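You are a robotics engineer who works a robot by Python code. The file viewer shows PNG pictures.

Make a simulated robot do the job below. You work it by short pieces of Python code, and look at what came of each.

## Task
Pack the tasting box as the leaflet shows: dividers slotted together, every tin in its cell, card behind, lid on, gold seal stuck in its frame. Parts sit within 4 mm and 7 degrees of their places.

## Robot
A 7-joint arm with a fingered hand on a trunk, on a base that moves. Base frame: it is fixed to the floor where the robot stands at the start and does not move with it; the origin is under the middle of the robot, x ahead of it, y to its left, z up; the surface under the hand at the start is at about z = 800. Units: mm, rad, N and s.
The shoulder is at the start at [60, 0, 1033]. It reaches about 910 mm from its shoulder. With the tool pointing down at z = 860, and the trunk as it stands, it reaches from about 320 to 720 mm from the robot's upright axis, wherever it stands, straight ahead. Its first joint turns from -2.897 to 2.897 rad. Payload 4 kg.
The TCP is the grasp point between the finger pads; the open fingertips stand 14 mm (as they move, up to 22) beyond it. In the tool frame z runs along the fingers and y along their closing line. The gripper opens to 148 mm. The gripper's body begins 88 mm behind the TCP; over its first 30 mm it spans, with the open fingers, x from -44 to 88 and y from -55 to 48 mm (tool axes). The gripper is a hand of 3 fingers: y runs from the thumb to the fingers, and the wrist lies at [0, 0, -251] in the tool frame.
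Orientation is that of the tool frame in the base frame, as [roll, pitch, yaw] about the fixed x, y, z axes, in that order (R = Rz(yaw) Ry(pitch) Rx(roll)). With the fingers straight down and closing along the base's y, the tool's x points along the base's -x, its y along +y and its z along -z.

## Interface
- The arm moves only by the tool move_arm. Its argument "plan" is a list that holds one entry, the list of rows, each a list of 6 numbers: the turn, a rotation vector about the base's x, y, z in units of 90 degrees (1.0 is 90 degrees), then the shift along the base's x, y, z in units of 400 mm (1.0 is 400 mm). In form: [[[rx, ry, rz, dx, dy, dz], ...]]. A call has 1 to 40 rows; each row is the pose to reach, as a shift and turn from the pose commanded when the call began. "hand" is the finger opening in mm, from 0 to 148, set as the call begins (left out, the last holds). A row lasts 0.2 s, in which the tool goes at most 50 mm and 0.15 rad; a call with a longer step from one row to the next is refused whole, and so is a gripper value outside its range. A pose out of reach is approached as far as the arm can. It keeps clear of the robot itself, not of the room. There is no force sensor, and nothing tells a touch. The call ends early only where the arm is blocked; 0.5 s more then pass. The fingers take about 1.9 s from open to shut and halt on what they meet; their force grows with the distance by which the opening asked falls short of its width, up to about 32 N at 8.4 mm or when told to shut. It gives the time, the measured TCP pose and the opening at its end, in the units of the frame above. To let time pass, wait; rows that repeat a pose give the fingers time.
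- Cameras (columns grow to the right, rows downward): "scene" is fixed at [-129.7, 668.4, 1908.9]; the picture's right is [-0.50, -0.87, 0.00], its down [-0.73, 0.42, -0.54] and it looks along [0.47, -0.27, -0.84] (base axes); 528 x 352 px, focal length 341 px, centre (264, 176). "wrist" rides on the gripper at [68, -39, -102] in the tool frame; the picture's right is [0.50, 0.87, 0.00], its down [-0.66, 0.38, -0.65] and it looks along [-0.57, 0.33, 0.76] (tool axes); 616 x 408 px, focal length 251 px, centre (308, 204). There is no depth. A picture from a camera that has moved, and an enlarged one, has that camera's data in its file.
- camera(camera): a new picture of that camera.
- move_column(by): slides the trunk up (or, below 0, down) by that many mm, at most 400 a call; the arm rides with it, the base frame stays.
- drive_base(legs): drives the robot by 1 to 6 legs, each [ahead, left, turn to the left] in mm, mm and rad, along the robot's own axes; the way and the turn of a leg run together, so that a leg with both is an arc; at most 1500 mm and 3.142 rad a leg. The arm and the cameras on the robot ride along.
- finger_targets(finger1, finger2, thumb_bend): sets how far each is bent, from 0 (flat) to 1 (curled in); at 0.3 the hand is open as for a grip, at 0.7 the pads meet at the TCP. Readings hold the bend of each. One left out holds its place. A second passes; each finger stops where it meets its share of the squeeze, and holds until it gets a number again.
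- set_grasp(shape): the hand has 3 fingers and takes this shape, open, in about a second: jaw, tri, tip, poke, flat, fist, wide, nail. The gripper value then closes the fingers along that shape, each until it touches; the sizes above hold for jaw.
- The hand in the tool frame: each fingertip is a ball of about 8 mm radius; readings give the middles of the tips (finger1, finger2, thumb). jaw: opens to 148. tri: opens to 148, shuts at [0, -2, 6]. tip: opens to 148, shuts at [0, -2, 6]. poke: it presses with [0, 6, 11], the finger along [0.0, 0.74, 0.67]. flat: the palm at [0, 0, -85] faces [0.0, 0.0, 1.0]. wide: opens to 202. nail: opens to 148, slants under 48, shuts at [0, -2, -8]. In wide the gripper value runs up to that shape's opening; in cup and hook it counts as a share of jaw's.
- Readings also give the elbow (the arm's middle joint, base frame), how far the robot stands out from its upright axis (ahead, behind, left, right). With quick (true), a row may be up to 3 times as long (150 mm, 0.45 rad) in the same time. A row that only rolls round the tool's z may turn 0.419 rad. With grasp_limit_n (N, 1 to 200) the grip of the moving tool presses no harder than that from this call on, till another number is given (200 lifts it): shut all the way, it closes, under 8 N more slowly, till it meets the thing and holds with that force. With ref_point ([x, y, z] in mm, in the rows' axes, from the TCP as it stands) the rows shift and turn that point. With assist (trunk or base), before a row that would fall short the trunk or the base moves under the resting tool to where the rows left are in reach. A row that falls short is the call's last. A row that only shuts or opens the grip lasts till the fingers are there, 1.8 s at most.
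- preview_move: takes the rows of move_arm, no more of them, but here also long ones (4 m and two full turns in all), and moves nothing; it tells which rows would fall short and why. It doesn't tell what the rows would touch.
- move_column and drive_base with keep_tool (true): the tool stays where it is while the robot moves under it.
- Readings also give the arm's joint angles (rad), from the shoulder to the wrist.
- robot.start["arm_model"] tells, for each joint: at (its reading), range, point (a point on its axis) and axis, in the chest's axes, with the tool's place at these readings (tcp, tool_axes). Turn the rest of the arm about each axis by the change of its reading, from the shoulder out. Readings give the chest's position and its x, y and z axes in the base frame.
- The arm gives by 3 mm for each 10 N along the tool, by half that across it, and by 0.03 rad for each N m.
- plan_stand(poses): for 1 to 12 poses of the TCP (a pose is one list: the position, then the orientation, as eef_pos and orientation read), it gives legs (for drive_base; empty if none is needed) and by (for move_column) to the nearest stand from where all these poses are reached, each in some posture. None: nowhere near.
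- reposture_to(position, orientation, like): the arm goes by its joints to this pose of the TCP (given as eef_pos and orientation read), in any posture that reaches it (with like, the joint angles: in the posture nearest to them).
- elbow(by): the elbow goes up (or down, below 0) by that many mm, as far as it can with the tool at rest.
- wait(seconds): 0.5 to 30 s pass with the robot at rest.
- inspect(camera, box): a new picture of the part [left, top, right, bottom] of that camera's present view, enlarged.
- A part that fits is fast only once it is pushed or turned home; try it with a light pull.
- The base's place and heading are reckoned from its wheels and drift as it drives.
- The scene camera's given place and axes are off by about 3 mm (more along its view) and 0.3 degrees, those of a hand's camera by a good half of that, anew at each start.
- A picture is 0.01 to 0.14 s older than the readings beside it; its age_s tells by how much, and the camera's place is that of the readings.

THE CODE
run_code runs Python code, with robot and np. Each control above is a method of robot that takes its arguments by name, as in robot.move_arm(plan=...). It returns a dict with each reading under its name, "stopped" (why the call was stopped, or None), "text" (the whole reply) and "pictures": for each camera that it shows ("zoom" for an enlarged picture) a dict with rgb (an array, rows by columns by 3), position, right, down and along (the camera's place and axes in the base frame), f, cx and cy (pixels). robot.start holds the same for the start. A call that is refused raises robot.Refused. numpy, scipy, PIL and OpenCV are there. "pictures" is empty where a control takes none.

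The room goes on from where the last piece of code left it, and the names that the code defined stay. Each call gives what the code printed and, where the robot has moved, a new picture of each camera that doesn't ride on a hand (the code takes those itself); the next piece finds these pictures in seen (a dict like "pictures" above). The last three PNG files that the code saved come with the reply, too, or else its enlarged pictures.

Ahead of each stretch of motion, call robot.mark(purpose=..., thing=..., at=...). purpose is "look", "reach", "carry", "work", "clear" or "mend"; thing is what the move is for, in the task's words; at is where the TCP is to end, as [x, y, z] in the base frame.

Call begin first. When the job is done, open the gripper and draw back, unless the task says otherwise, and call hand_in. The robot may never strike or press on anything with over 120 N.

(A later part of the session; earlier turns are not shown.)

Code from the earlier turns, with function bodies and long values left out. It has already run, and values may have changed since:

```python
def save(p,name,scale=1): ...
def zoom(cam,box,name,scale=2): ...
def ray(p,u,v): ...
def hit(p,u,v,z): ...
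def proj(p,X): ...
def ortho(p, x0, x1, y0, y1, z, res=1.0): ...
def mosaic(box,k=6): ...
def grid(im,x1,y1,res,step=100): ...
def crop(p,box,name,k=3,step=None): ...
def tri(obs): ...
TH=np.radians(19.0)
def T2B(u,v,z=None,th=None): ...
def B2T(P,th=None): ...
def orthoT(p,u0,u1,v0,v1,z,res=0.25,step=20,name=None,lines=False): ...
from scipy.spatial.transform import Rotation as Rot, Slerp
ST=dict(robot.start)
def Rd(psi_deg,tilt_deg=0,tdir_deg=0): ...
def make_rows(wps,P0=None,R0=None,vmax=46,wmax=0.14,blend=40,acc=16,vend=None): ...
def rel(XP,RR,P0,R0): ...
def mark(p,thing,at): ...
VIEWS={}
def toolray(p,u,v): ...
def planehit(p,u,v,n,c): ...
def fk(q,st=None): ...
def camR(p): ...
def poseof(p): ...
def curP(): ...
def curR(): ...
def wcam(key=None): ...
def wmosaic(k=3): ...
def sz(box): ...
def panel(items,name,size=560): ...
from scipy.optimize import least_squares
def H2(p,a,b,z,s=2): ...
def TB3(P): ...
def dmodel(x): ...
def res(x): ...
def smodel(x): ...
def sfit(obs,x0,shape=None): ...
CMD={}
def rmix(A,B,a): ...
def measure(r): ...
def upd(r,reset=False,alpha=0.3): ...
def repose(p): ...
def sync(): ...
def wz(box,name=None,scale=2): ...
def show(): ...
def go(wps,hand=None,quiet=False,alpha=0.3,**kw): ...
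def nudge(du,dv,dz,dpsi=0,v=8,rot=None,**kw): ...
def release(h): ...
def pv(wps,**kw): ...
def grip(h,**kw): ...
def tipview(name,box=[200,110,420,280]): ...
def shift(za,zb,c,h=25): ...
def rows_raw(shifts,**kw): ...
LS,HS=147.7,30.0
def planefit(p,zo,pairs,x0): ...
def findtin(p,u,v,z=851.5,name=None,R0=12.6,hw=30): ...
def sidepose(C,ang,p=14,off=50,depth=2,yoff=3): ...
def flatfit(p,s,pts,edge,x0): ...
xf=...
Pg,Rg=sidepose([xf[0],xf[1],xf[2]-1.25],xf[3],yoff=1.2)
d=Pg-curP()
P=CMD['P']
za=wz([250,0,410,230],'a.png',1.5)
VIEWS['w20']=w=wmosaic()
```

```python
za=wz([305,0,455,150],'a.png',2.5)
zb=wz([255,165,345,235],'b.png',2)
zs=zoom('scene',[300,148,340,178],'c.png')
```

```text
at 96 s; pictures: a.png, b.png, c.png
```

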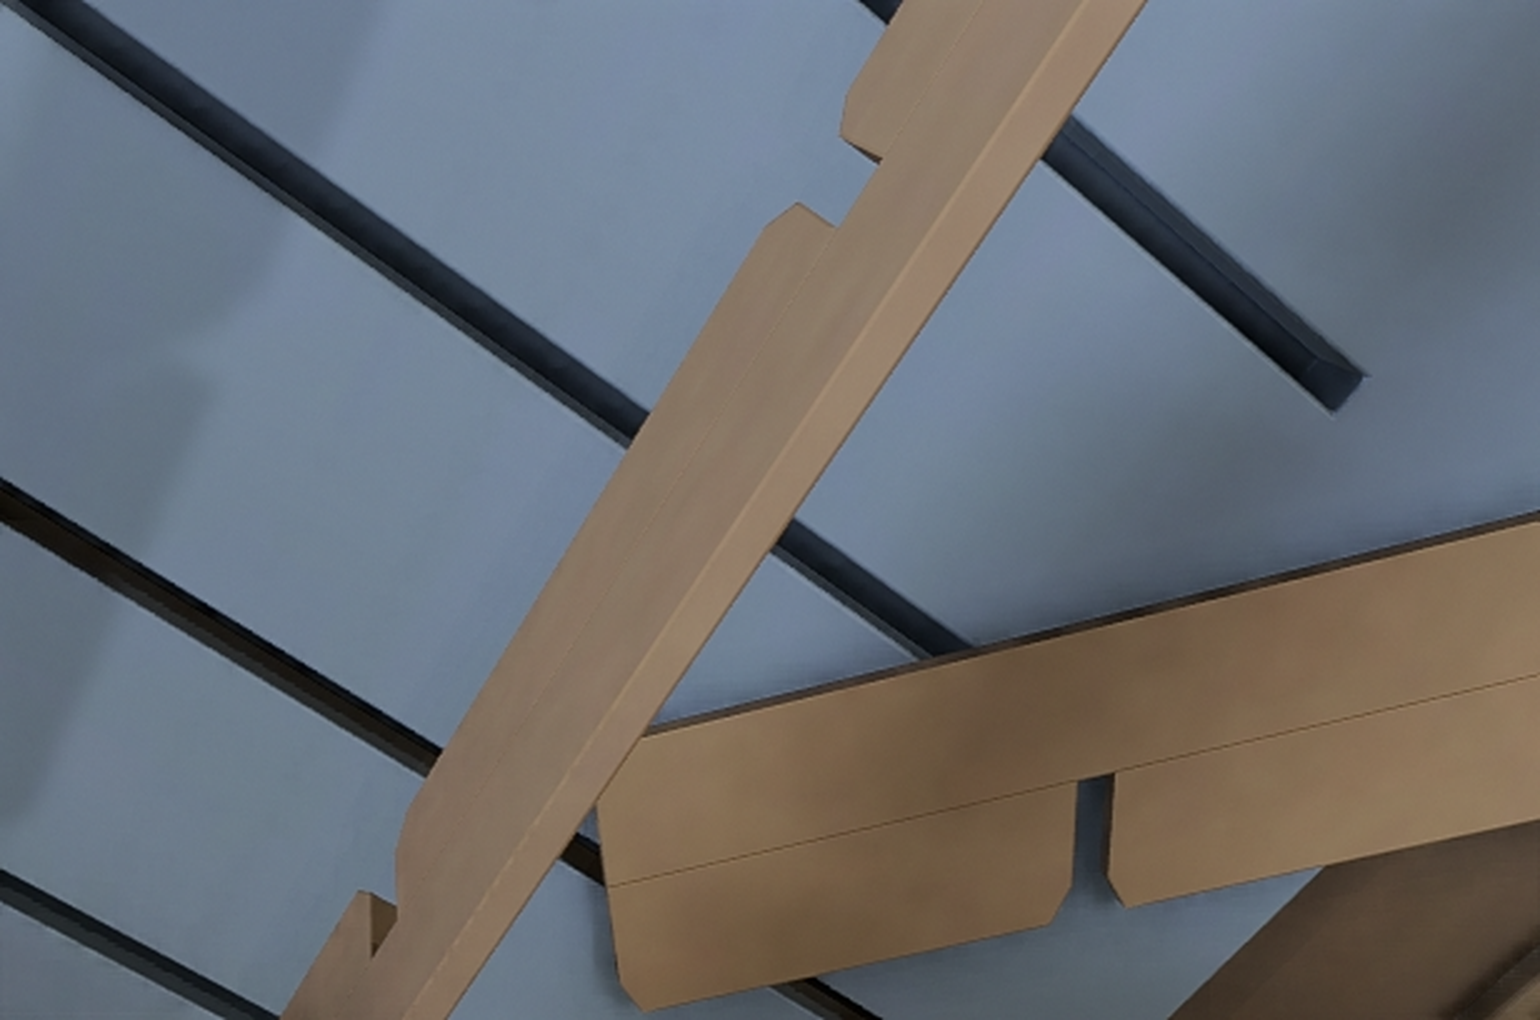

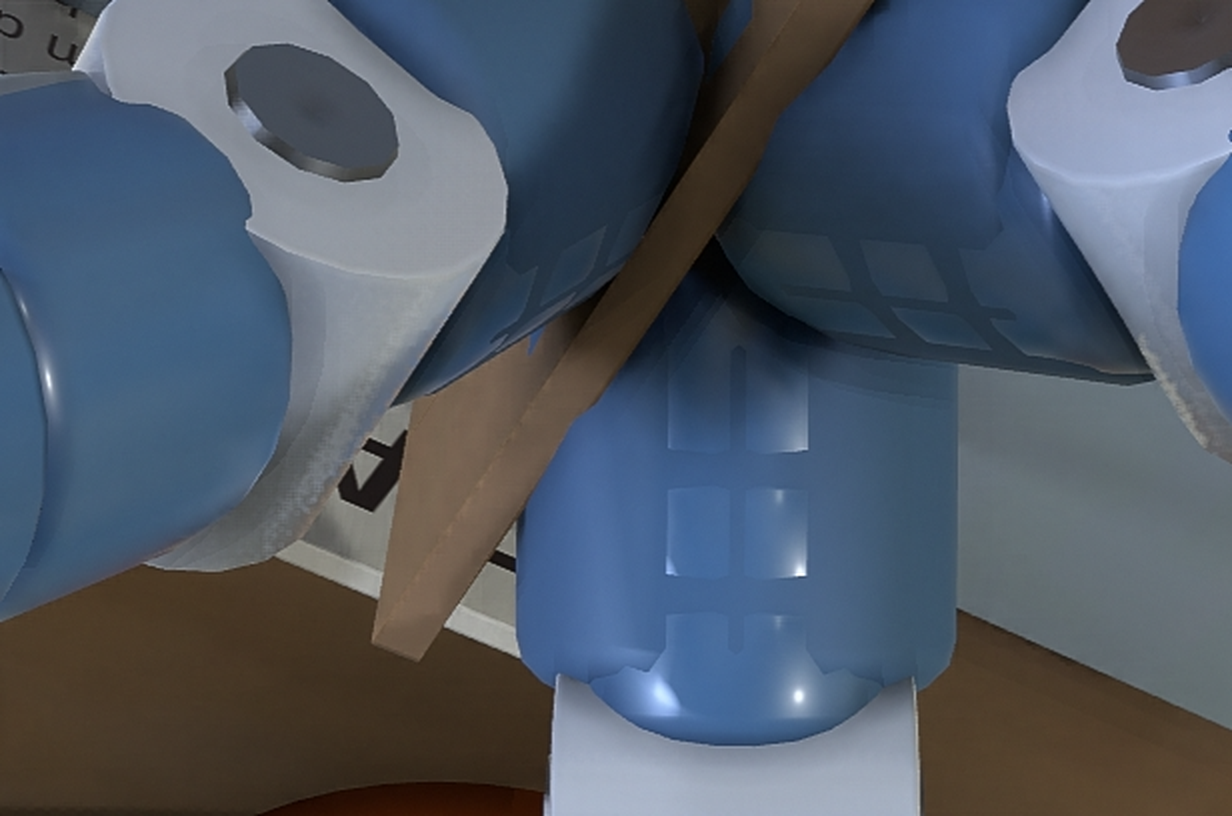

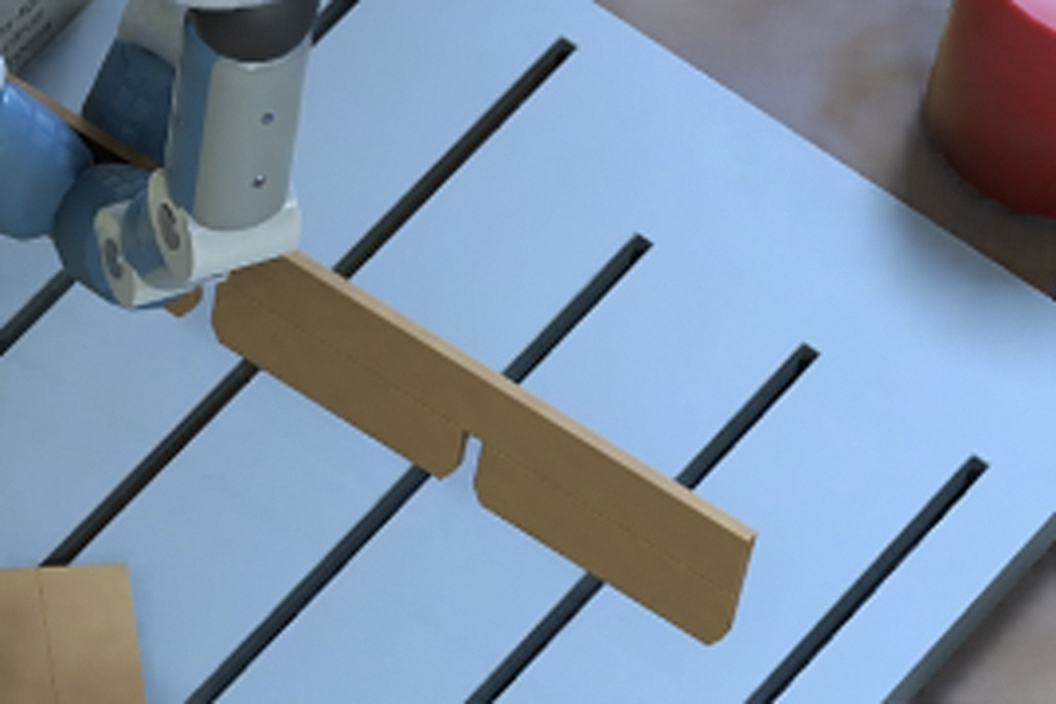

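```python
def upfit(pts,lines,x0,scene=None):
    def W(x,M): return TB3(Rot.from_rotvec(x[3:6]).apply(np.array(M,float))+x[:3])
    def res(x):
        r=[]
        for p,s,q,M in pts: r+=list((proj(p,W(x,M))-np.array(q)/s)*130/p['f'])
        for p,s,q,M in lines:
            A,B=proj(p,W(x,M)); n=np.array([B[1]-A[1],A[0]-B[0]]); n/=np.linalg.norm(n); r.append((np.array(q)/s-A)@n*130/p['f'])
        if scene:
            for p,s,q,M in scene: r+=list(((proj(p,W(x,M))-np.array(q)/s)*1250/p['f']+x[6:8])*0.5)
            r+=list(x[6:8]*0.03)
        return np.array(r)
    f=least_squares(res,list(x0)+([0,0] if scene else [])); print(f.x[:3].round(1),np.degrees(f.x[3:6]).round(2),f.x[6:].round(1),'rms',np.sqrt(np.mean(f.fun**2)).round(2),'max',np.abs(f.fun).max().round(2))
    return TB3(f.x[:3]),Rot.from_rotvec([0,0,TH])*Rot.from_rotvec(f.x[3:6])
t=1.25
TOPN=[[-60,-t,0],[60,-t,0]]; TOPF=[[-60,t,0],[60,t,0]]
pts=[(za,2.5,(880,162),(-27.2,-t,-14.7)),(za,2.5,(836,228),(-23.6,-t,-14.7)),(za,2.5,(839,134),(-27.2,-t,-26)),(za,2.5,(847,92),(-29.4,-t,-30)),(za,2.5,(797,203),(-23.6,-t,-26)),(za,2.5,(765,228),(-21.4,-t,-30)),(za,2.5,(397,918),(23.6,-t,-14.7)),(za,2.5,(372,957),(27.2,-t,-14.7)),(za,2.5,(359,891),(29.4,-t,-30)),(zb,2,(372,643),(LS/2,-t,0)),(zb,2,(419,661),(LS/2,t,0))]
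lines=[(za,2.5,(1082,0),TOPN),(za,2.5,(403,1019),TOPN),(za,2.5,(1147,0),TOPF),(za,2.5,(444,1019),TOPF)]
sc=[(zs,2,(753,545),(-LS/2,t,0)),(zs,2,(709,646),(-LS/2+2,t,-30)),(zs,2,(728,633),(-LS/2,t,-26)),(zs,2,(441,479),(-21.4,t,-30)),(zs,2,(479,501),(-29.4,t,-30)),(zs,2,(214,340),(21.4,t,-30))]
upfit(pts,lines,[431,17,887,0,0,0])
Cp,Rp=upfit(pts,lines,[431,17,887,0,0,0],sc)
Ctool=curR().inv().apply(Cp-curP()); Rtool=curR().inv()*Rp; print(Ctool.round(1))
```

```text
[432.9  15.4 888. ] [1.41 1.01 1.5 ] [] rms 0.14 max 0.29
[433.   15.4 888.1] [1.47 1.22 1.6 ] [-1.9 -1.8] rms 0.18 max 0.41
[48.2 -4.6 -2.7]
at 96 s; pictures: none, as the robot has not moved
```

```python
Rpt=Rot.from_rotvec([0,0,TH+np.radians(-0.45)]); Rh=Rpt*Rtool.inv(); Ph=T2B(445.7,272.4,873.5)-Rh.apply(Ctool); print(B2T(Ph).round(1))
mark('carry','short divider',Ph-[0,0,32])
go([(Ph+[0,0,13],Rh,25),(Ph,None,7)],acc=6,blend=10)
Cn=curP()+curR().apply(Ctool); Rn=curR()*Rtool
print('held',B2T(Cn).round(1),np.degrees((Rot.from_rotvec([0,0,-TH])*Rn).as_rotvec()).round(2))
VIEWS['w21']=w=wmosaic()
_=orthoT(w,390,540,190,350,838.7,0.16,10,'c.png')
za=wz([305,0,455,150],'a.png',2.5)
zs=zoom('scene',[240,180,300,235],'b.png')
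```

```text
[494.1 275.4 871.8]
t 99.3 T [493.9 276.5 872.5] err [-0.3  1.4  0.9] psi 88.00 zaxisT [ 0.0268 -0.0276 -0.9993] open 2.3 q [-0.593, 0.738, 0.531, 1.485, -0.452, 1.037, -0.621] stop None
held [445.4 273.6 874. ] [ 0.13 -0.23 -0.57]
at 99 s; pictures: scene, c.png, a.png, b.png
```

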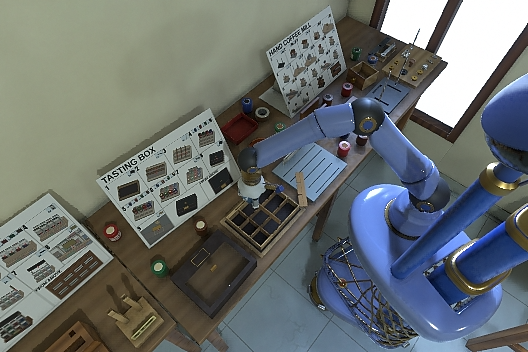

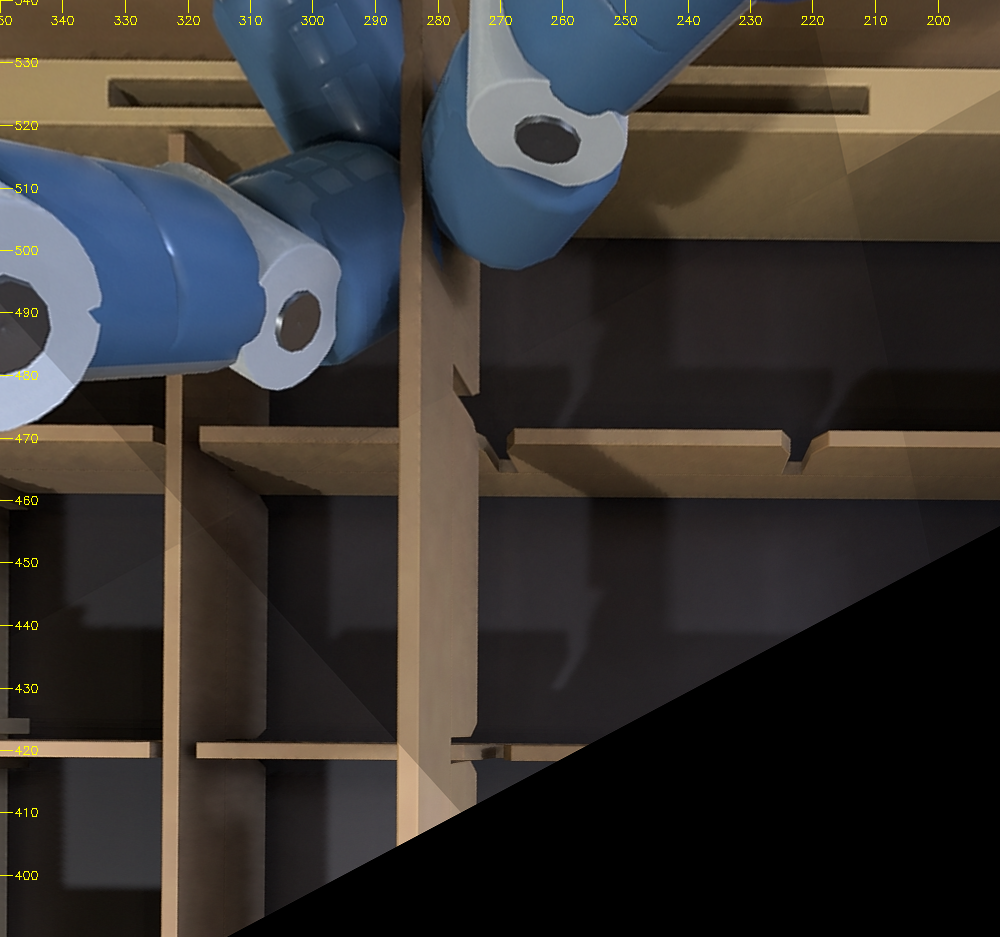

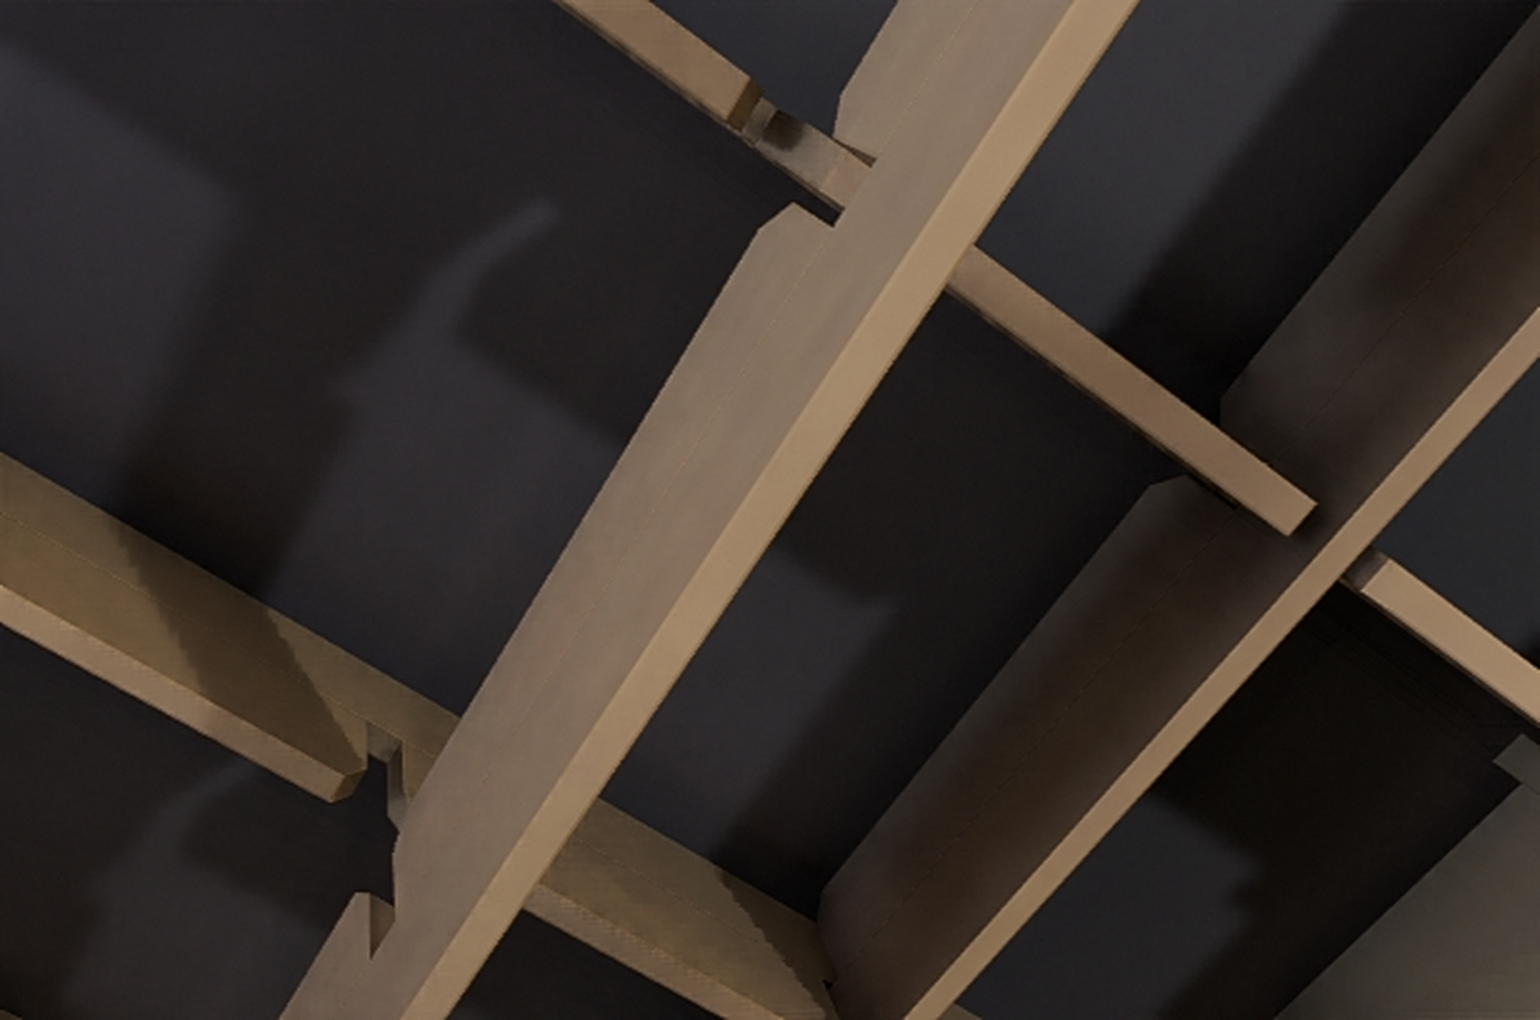

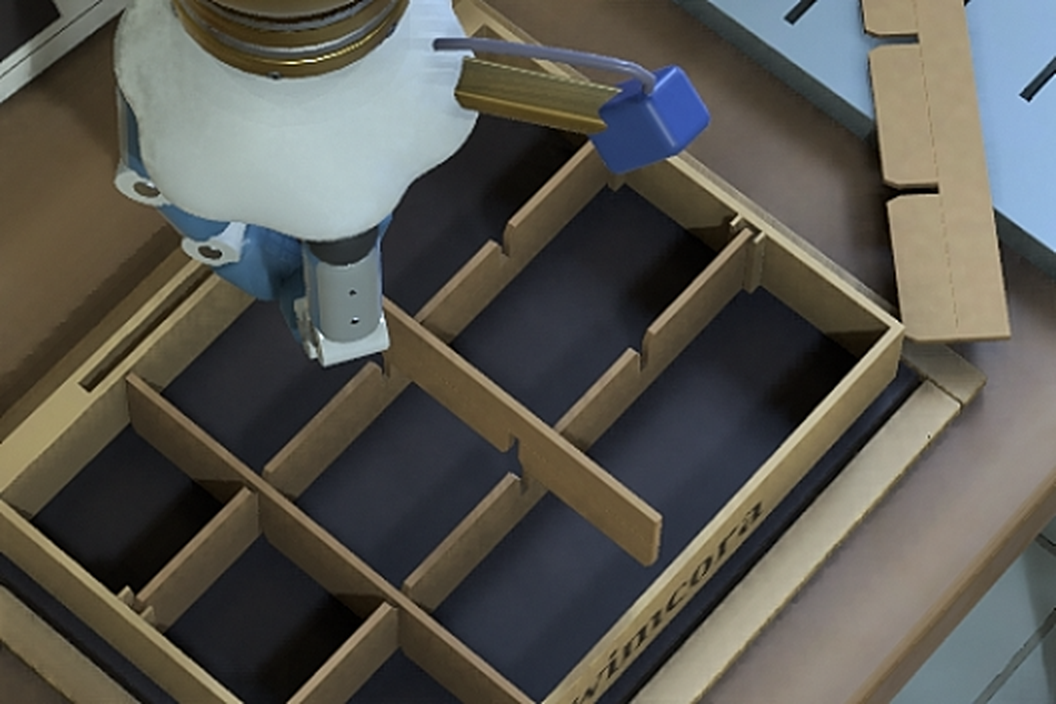

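```python
P=CMD['P']
go([(P+T2B(0,-1.4,-3),None,4),(P+T2B(0,-1.4,-12),None,7),(P+T2B(0,-1.4,-33),None,6)],blend=1,alpha=0.1)
print(ST['fingertips'])
za=wz([305,0,455,150],'a.png',2)
zs=zoom('scene',[240,180,300,235],'b.png')
```

```text
t 100.8 T [495.2 274.7 839. ] err [ 1.6  0.4 -0.1] psi 88.11 zaxisT [ 0.0256 -0.0273 -0.9993] open 2.3 q [-0.604, 0.785, 0.508, 1.511, -0.478, 0.965, -0.604] stop None
[[6.3, 4.4, 5.4], [-6.4, 5.9, 5.6], [0.0, -9.9, 6.5]]
at 101 s; pictures: scene, a.png, b.png
```

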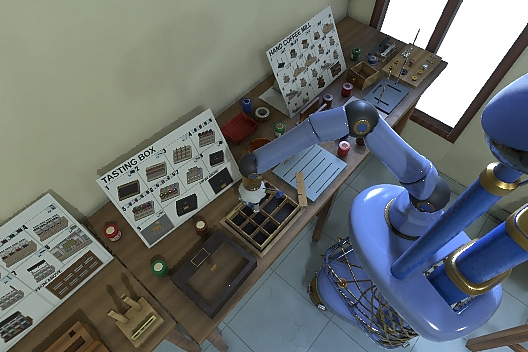

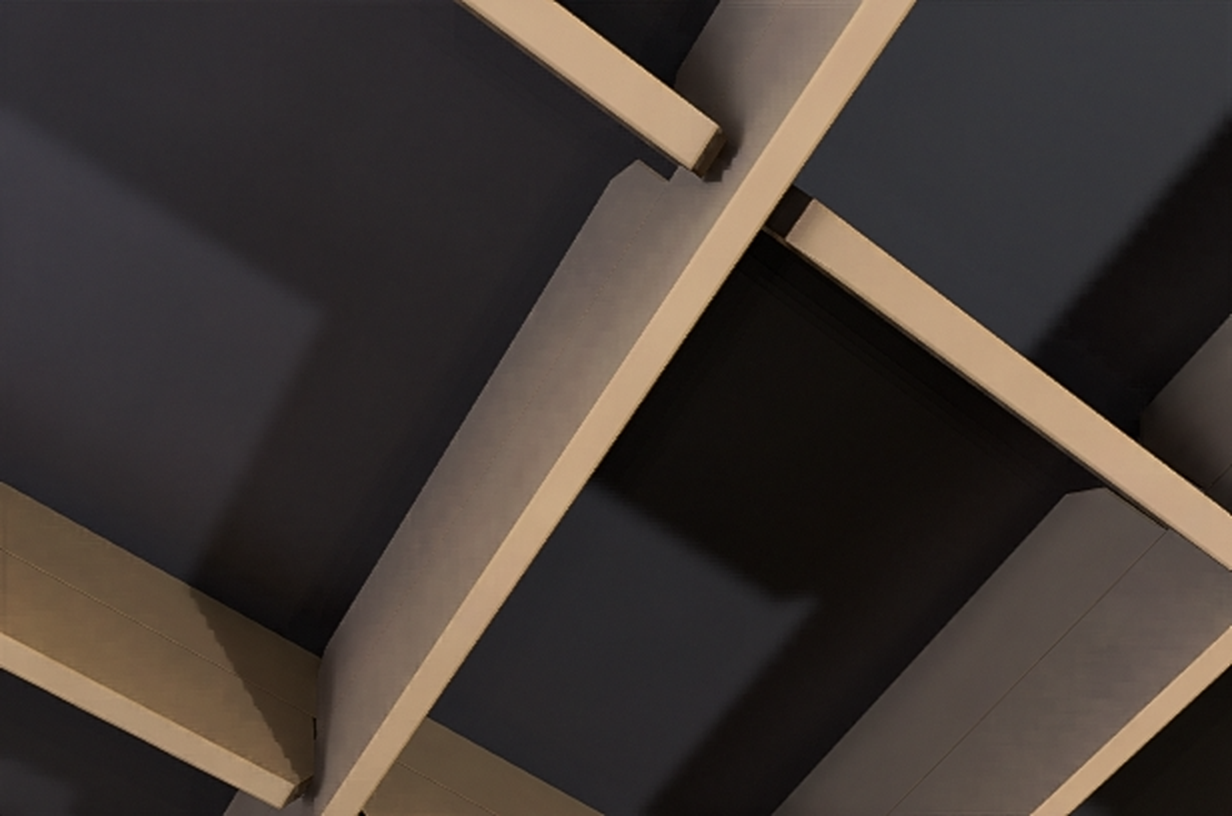

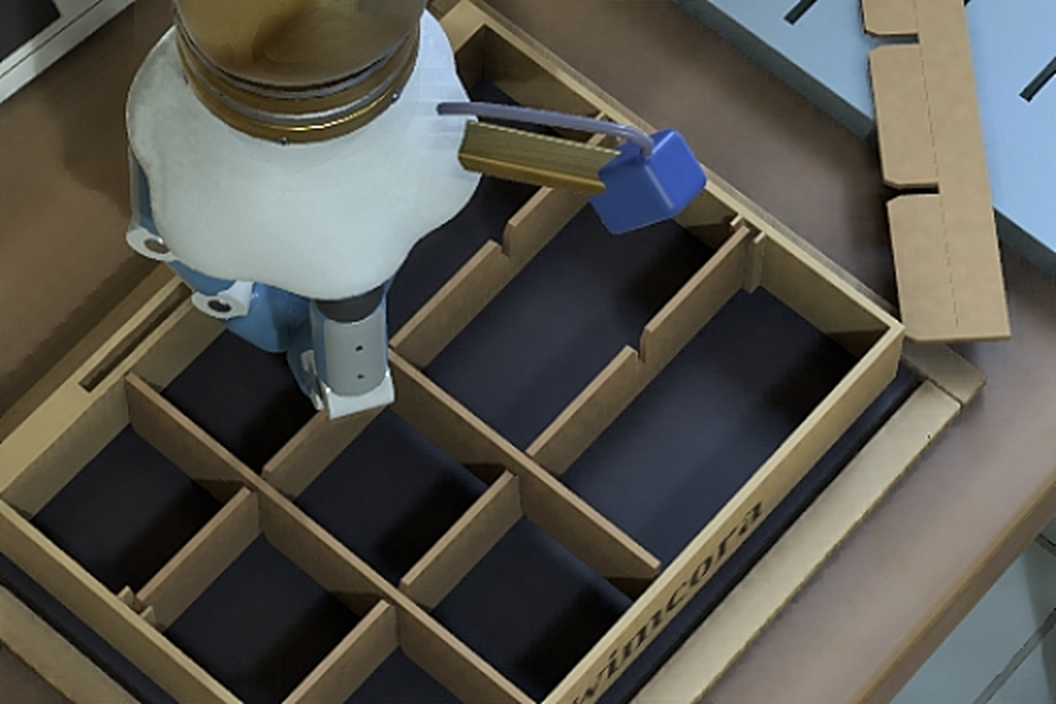

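```python
mark('clear','short divider',curP()+[0,0,45])
release(12)
w=VIEWS['w20']
ptsB=[((1278,102),(-15,LS/2)),((1255,157),(0,LS/2)),((748,274),(0,-LS/2)),((1068,200),(0,25.4)),((898,239),(0,-25.4)),((760,311),(15,-LS/2+2)),((1224,212),(15,LS/2-2))]
M=np.array([[a,b,0] for _,(a,b) in ptsB],float); uv=np.array([q for q,_ in ptsB])/0.7
f=least_squares(lambda x:(proj(w,TB3(Rot.from_rotvec([0,0,np.radians(x[3])]).apply(M)+x[:3]))-uv).ravel(),[414,99,818,43]); print(f.x.round(1),f.fun.round(1)); xB=f.x
an=np.radians(xB[3]); aB=np.array([np.cos(an),np.sin(an),0]); bB=np.array([np.sin(an),-np.cos(an),0])
PB=np.array([xB[0],xB[1],0])+33*bB+8.5*aB; print(PB)
mark('mend','short divider',T2B(PB[0],PB[1],817))
P=CMD['P']
go([(P+[0,0,40],None),(T2B(PB[0],PB[1],886),Rd(xB[3]))],blend=15)
zs=zoom('scene',[220,175,310,255],'b.png')
r=upd(robot.set_grasp(shape='nail'),alpha=0)
go([(T2B(PB[0],PB[1],872),None,3)],hand=53,grasp_limit_n=15)
r=upd(robot.wait(seconds=0.6),alpha=0); print(ST['fingertips'])
VIEWS['w22']=w=wmosaic(); _=orthoT(w,350,500,20,180,818.3,0.16,20,'a.png')
```

```text
[411.1 101.5 818.4  44.2] [ 2.  -2.1 -3.   1.9  0.3  0.   4.2  0.1  0.2  0.9 -1.4  0.8 -2.6 -1.3]
[440.16266536  83.80103783   0.        ]
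t 104.3 T [440.5  83.4 886.3] err [ 0.5 -0.5  0.4] psi 44.28 zaxisT [-1.0e-04 -2.2e-03 -1.0e+00] open 11.8 q [-0.225, 0.36, 0.429, 2.025, -0.206, 0.801, -0.328] stop None
t 106.8 T [440.1  84.3 872.3] err [-0.   0.7  0.4] psi 44.39 zaxisT [-0.0029 -0.0025 -1.    ] open 72.4 q [-0.239, 0.387, 0.419, 2.035, -0.227, 0.766, -0.309] stop None
[[29.1, 16.2, -5.1], [-28.6, 17.0, -4.8], [-0.7, -34.3, -4.0]]
at 108 s; pictures: scene, b.png, a.png
```

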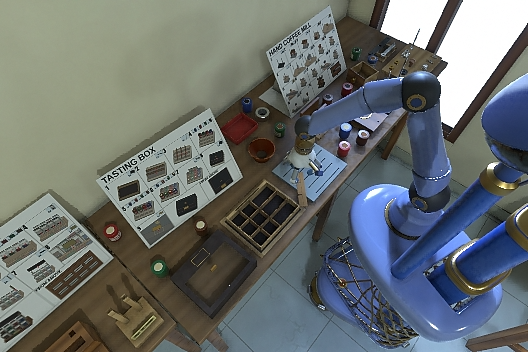

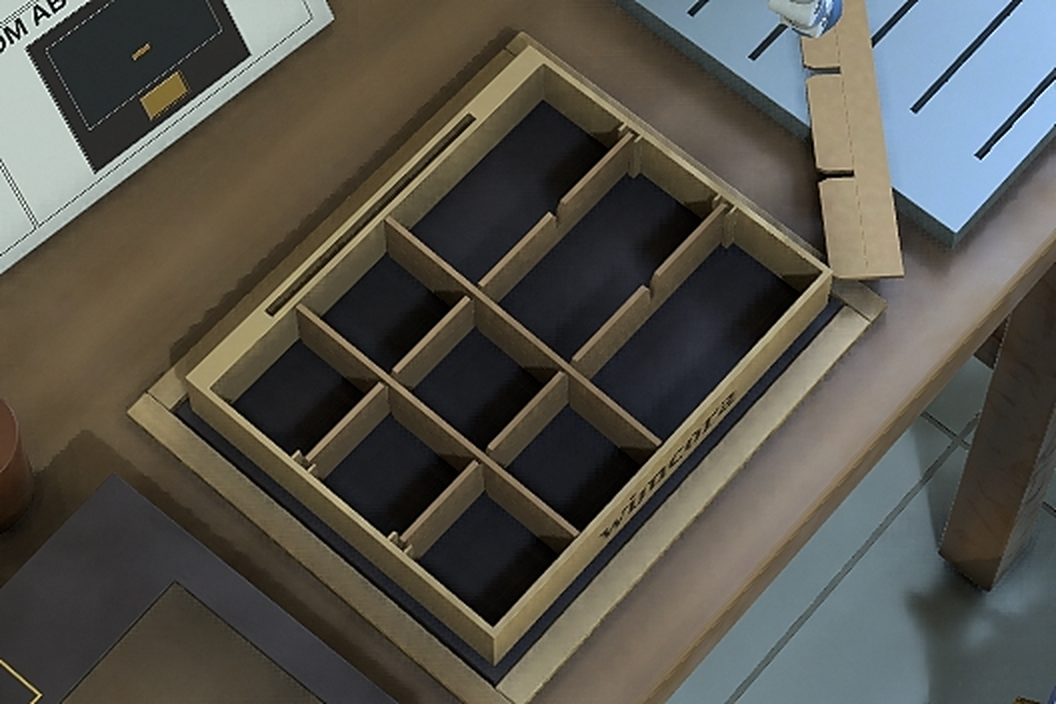

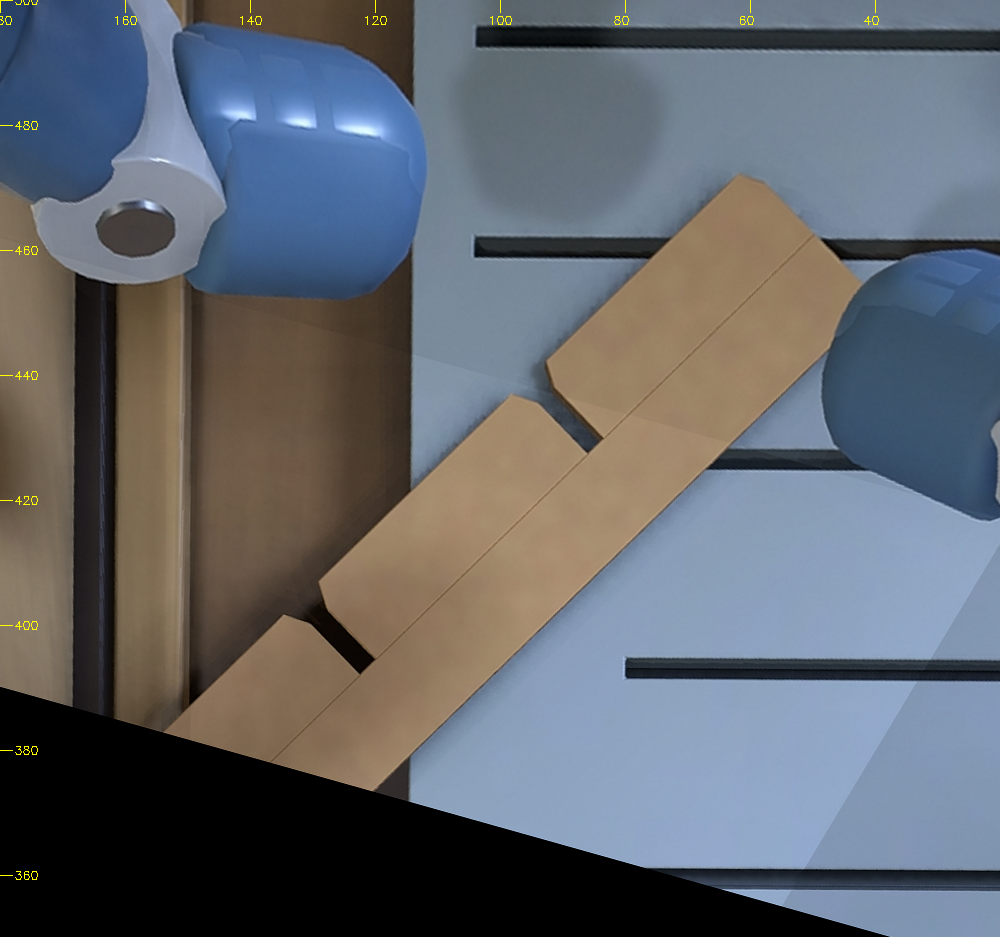

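```python
d=T2B(440,85.0,816.5)-curP()
go([(CMD['P']+d*[1,1,0.7],Rd(44)),(CMD['P']+d+[0,0,5],None,8),(CMD['P']+d,None,3)],blend=6,alpha=0); print(ST['fingertips'])
z=tipview('a.png')
_=orthoT(z,390,500,20,150,818.3,0.16,20,'b.png')
print([B2T(curP()+curR().apply(t)).round(1) for t in ST['fingertips']])
```

```text
t 109.3 T [440.7  84.  817.6] err [ 1.  -0.8  1.9] psi 43.94 zaxisT [ 1.4e-03 -8.0e-04 -1.0e+00] open 52.6 q [-0.288, 0.504, 0.363, 2.072, -0.3, 0.616, -0.241] stop None
[[30.0, 17.1, -5.5], [-30.8, 16.6, -4.8], [0.0, -34.1, -5.0]]
[array([432.2, 117.5, 823. ]), array([474. ,  73.4, 822.4]), array([416.1,  60.4, 822.5])]
at 109 s; pictures: scene, a.png, b.png
```

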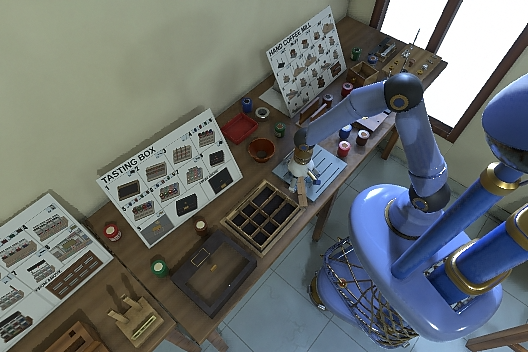

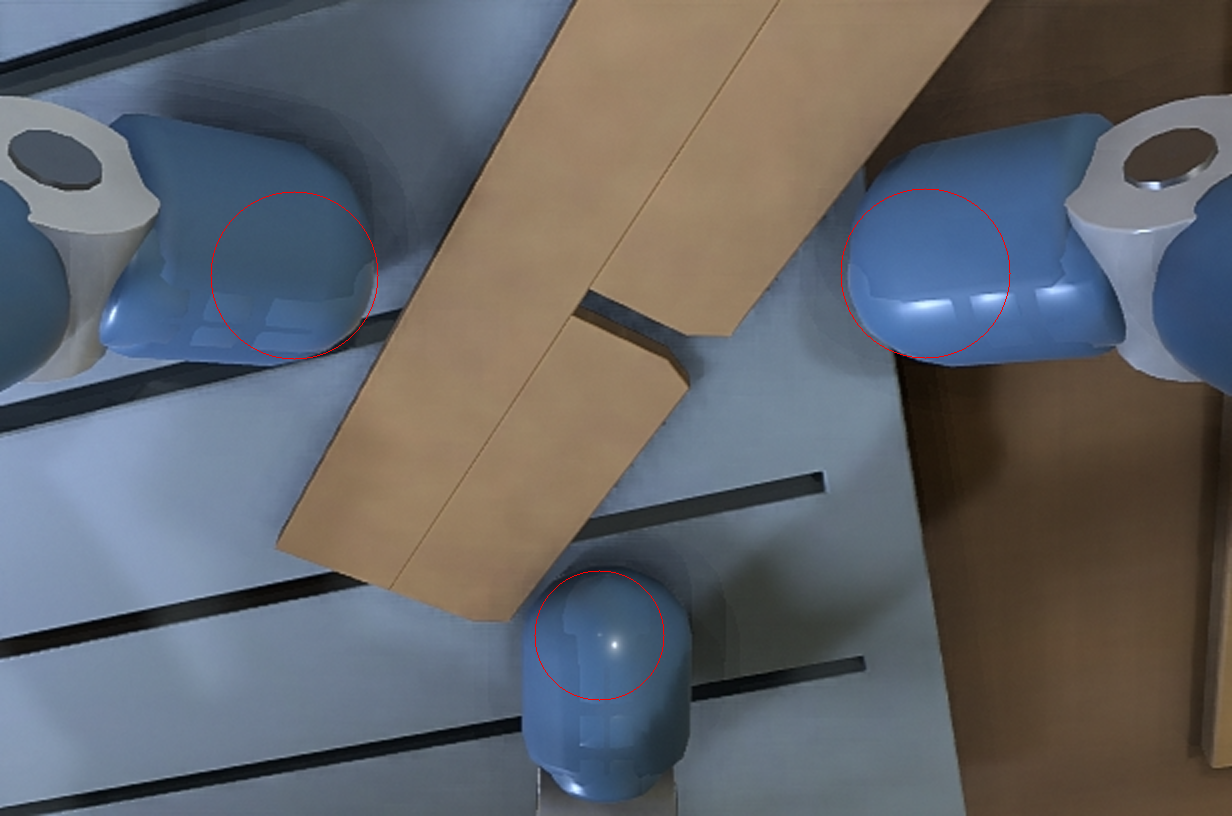

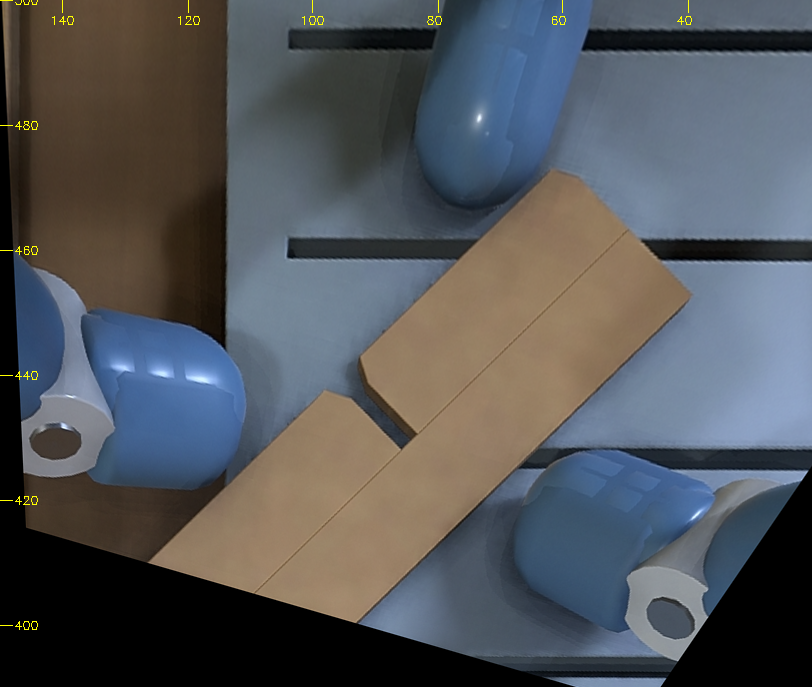

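```python
rows_raw([(0,0,-1),(0,0,-1.8),(0,0,-1.8),(0,0,-1.8),(0,0,-1.8),(0,0,-1.8),(0,0,-1.8)],hand=28,grasp_limit_n=5); print(ST['opening'],ST['fingertips'],ST['bend'])
z=tipview('a.png')
```

```text
34.8 [[19.0, 14.3, -9.7], [-19.1, 14.3, -9.2], [0.5, -27.4, -8.2]] [0.67, 0.67, 0.52]
at 111 s; pictures: scene, a.png
```

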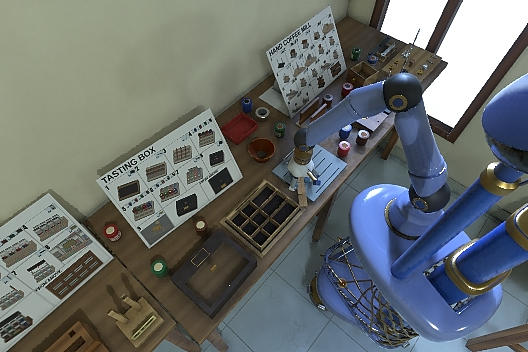

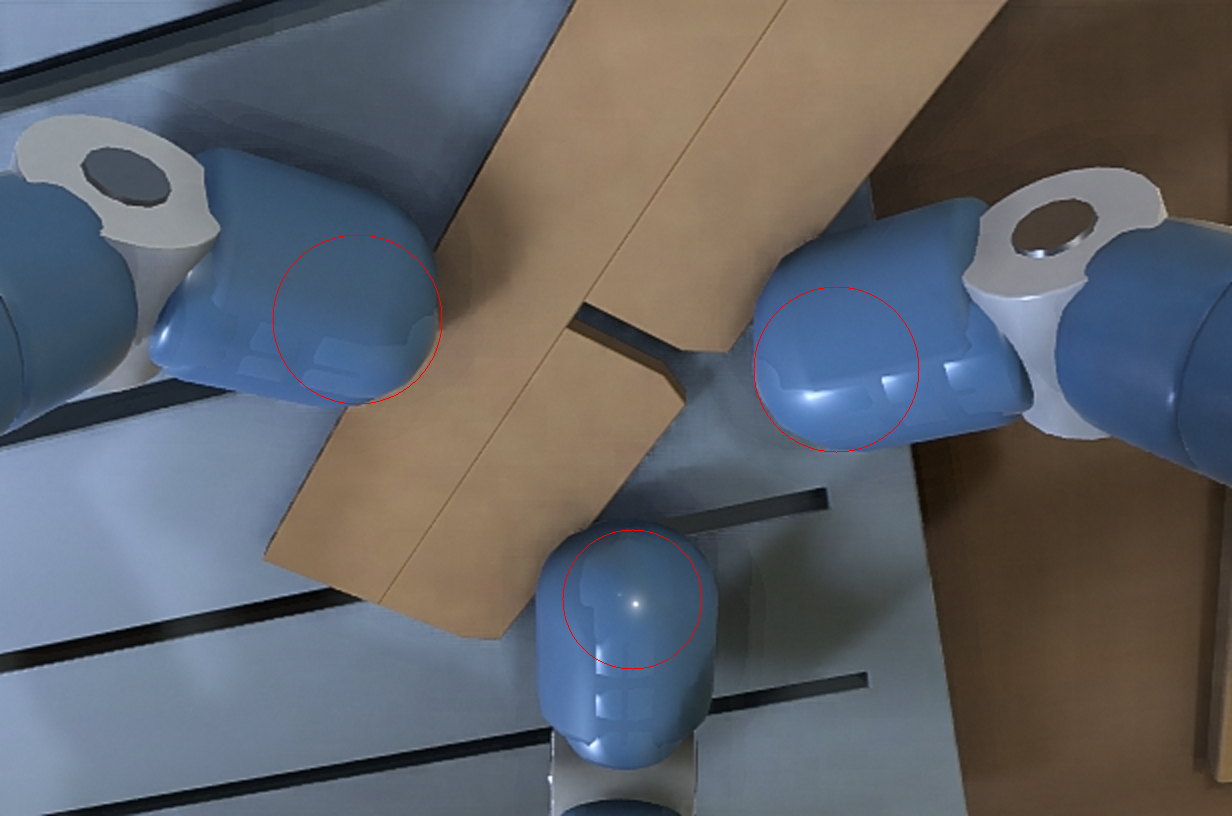

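```python
rows_raw([(0,0,2),(0,0,5),(0,0,8),(0,0,12)]); show(); print(ST['fingertips'],ST['bend'])
w=wmosaic(); save(w,'a.png',0.7)
zoom('scene',[275,150,345,215],'c.png')
```

```text
t 112.0 T [440.3  84.  826.1] err [ 0.4 -0.9 -0.6] psi 43.96 zaxisT [ 2.6e-03 -7.0e-04 -1.0e+00] open 34.6 q [-0.278, 0.483, 0.374, 2.068, -0.286, 0.637, -0.253] stop None
[[19.2, 12.9, -8.5], [-19.5, 12.4, -8.6], [-0.1, -28.6, -7.3]] [0.67, 0.67, 0.53]
at 112 s; pictures: scene, a.png, c.png
```

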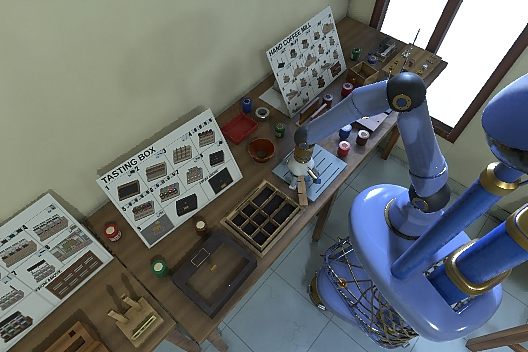

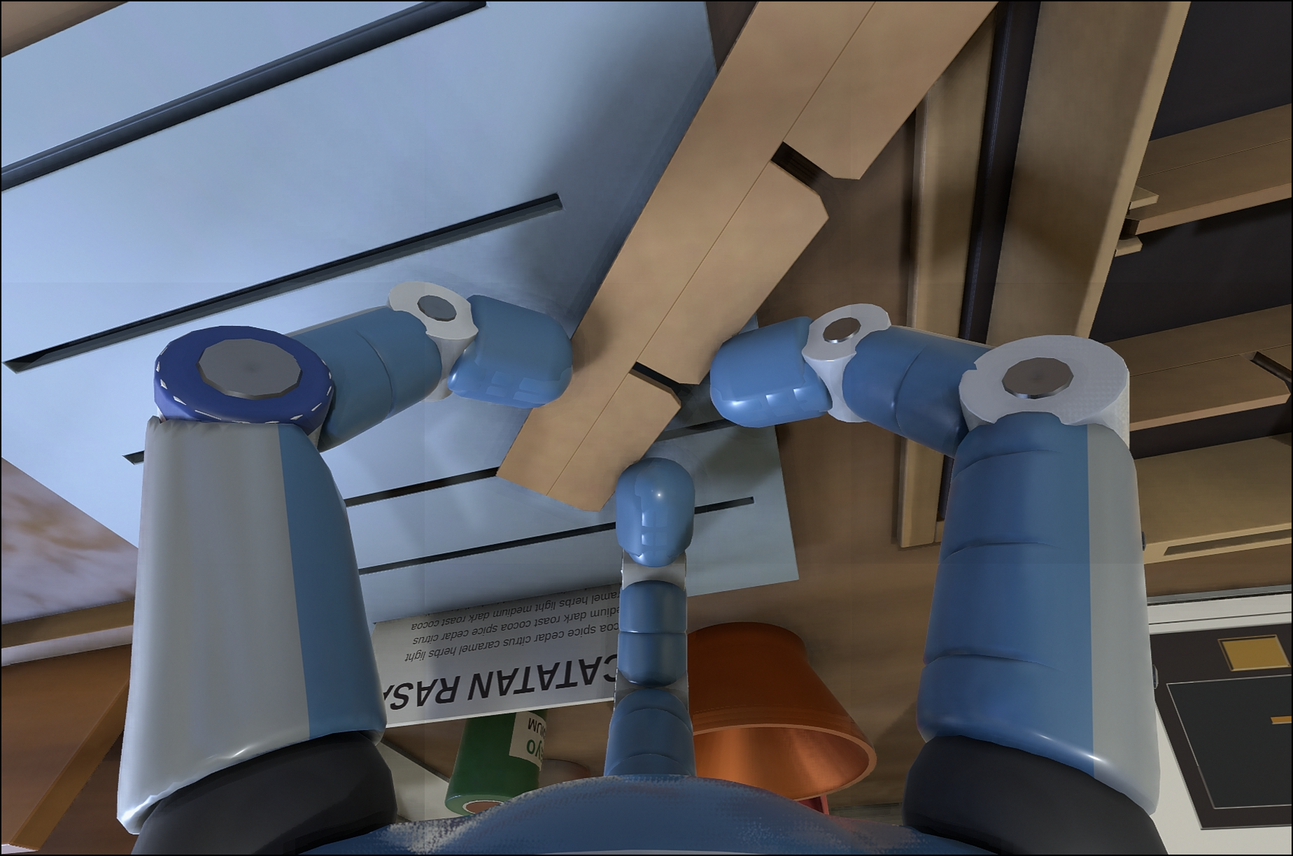

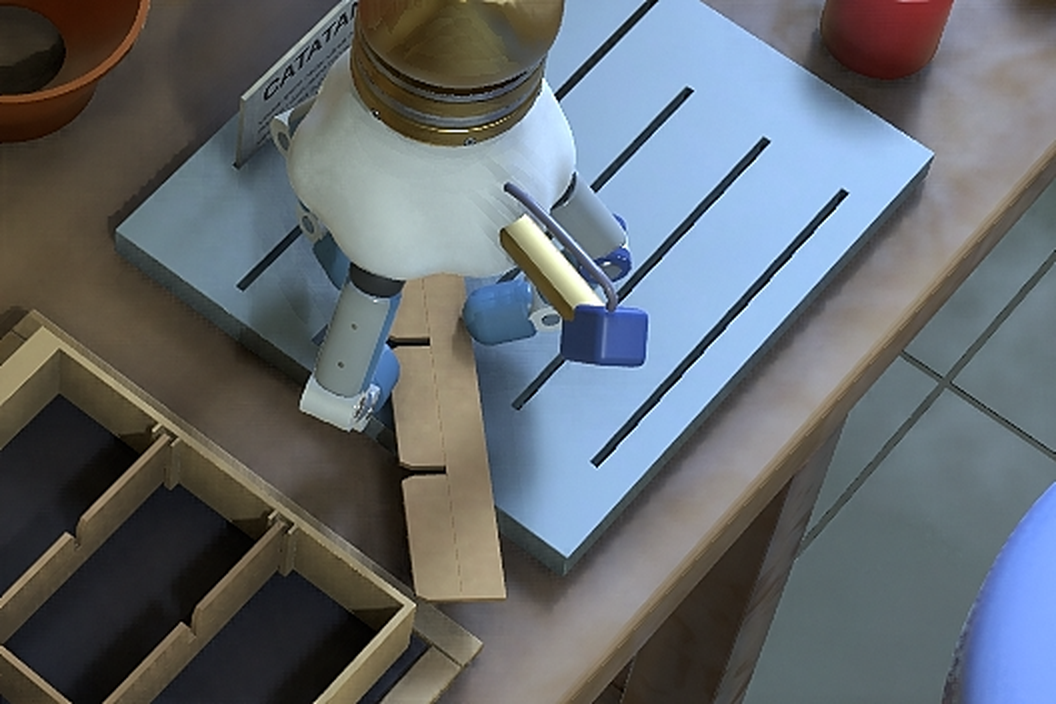

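```python
def planefit2(p,s,pts,x0):
    M=np.array([[a,b,0] for _,(a,b) in pts],float); uv=np.array([q for q,_ in pts])/s
    f=least_squares(lambda x:(proj(p,TB3(Rot.from_rotvec(x[3:]).apply(M)+x[:3]))-uv).ravel()*130/p['f'],x0); print('fit',f.x[:3].round(1),np.degrees(f.x[3:]).round(1),'res mm',np.abs(f.fun).max().round(2))
    return TB3(f.x[:3]),Rot.from_rotvec([0,0,TH])*Rot.from_rotvec(f.x[3:])
Cp,Rp=planefit2(w,0.7,[((497,475),(-15,-LS/2)),((548,496),(0,-LS/2)),((600,511),(15,-LS/2+2)),((638,362),(0,-23.6)),((630,372),(0,-27.2)),((680,403),(15,-29.4)),((697,384),(15,-21.4)),((783,141),(0,27.2)),((771,160),(0,23.6)),((828,217),(15,21.4)),((858,179),(15,29.4))],[411,103,828,0,0,0.77])
Ctool=curR().inv().apply(Cp-curP()); Rtool=curR().inv()*Rp; print(Ctool.round(1))
Rpt=Rot.from_rotvec([0,0,TH-np.radians(86)]); Rh=Rpt*Rtool.inv(); Ph=T2B(400.5,-144,858.5)-Rh.apply(Ctool)
print(B2T(Ph).round(1),B2T(Rh.as_matrix().T).round(2))
mark('mend','short divider',Ph)
P=CMD['P']
go([(P+[0,0,16],None,8),(P+[0,0,54],None,16),(Ph+[0,0,22],Rh,22),(Ph,None,8)],blend=[5,15,12],acc=6,wmax=0.11)
print(ST['fingertips'])
VIEWS['w23']=w=wmosaic(); save(w,'a.png',0.7)
_=orthoT(w,310,490,-200,-100,852,0.2,20,'b.png')
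```

```text
fit [410.9 102.6 828.2] [-0.6 -2.5 43.7] res mm 0.85
[33.8 -8.2 -2.2]
[ 367.5 -154.6  855.3] [[ 1.    0.07  0.02]
 [ 0.07 -1.   -0.03]
 [ 0.02  0.04 -1.  ]]
t 118.9 T [ 368.9 -155.6  854.8] err [ 1.8 -1.3 -0.6] psi -85.69 zaxisT [ 0.0196  0.0345 -0.9992] open 34.2 q [0.005, 0.265, -0.113, 2.264, 0.126, 0.613, 0.948] stop None
[[19.2, 12.9, -8.5], [-19.5, 12.4, -8.6], [-0.1, -28.6, -7.3]]
at 119 s; pictures: scene, a.png, b.png
```

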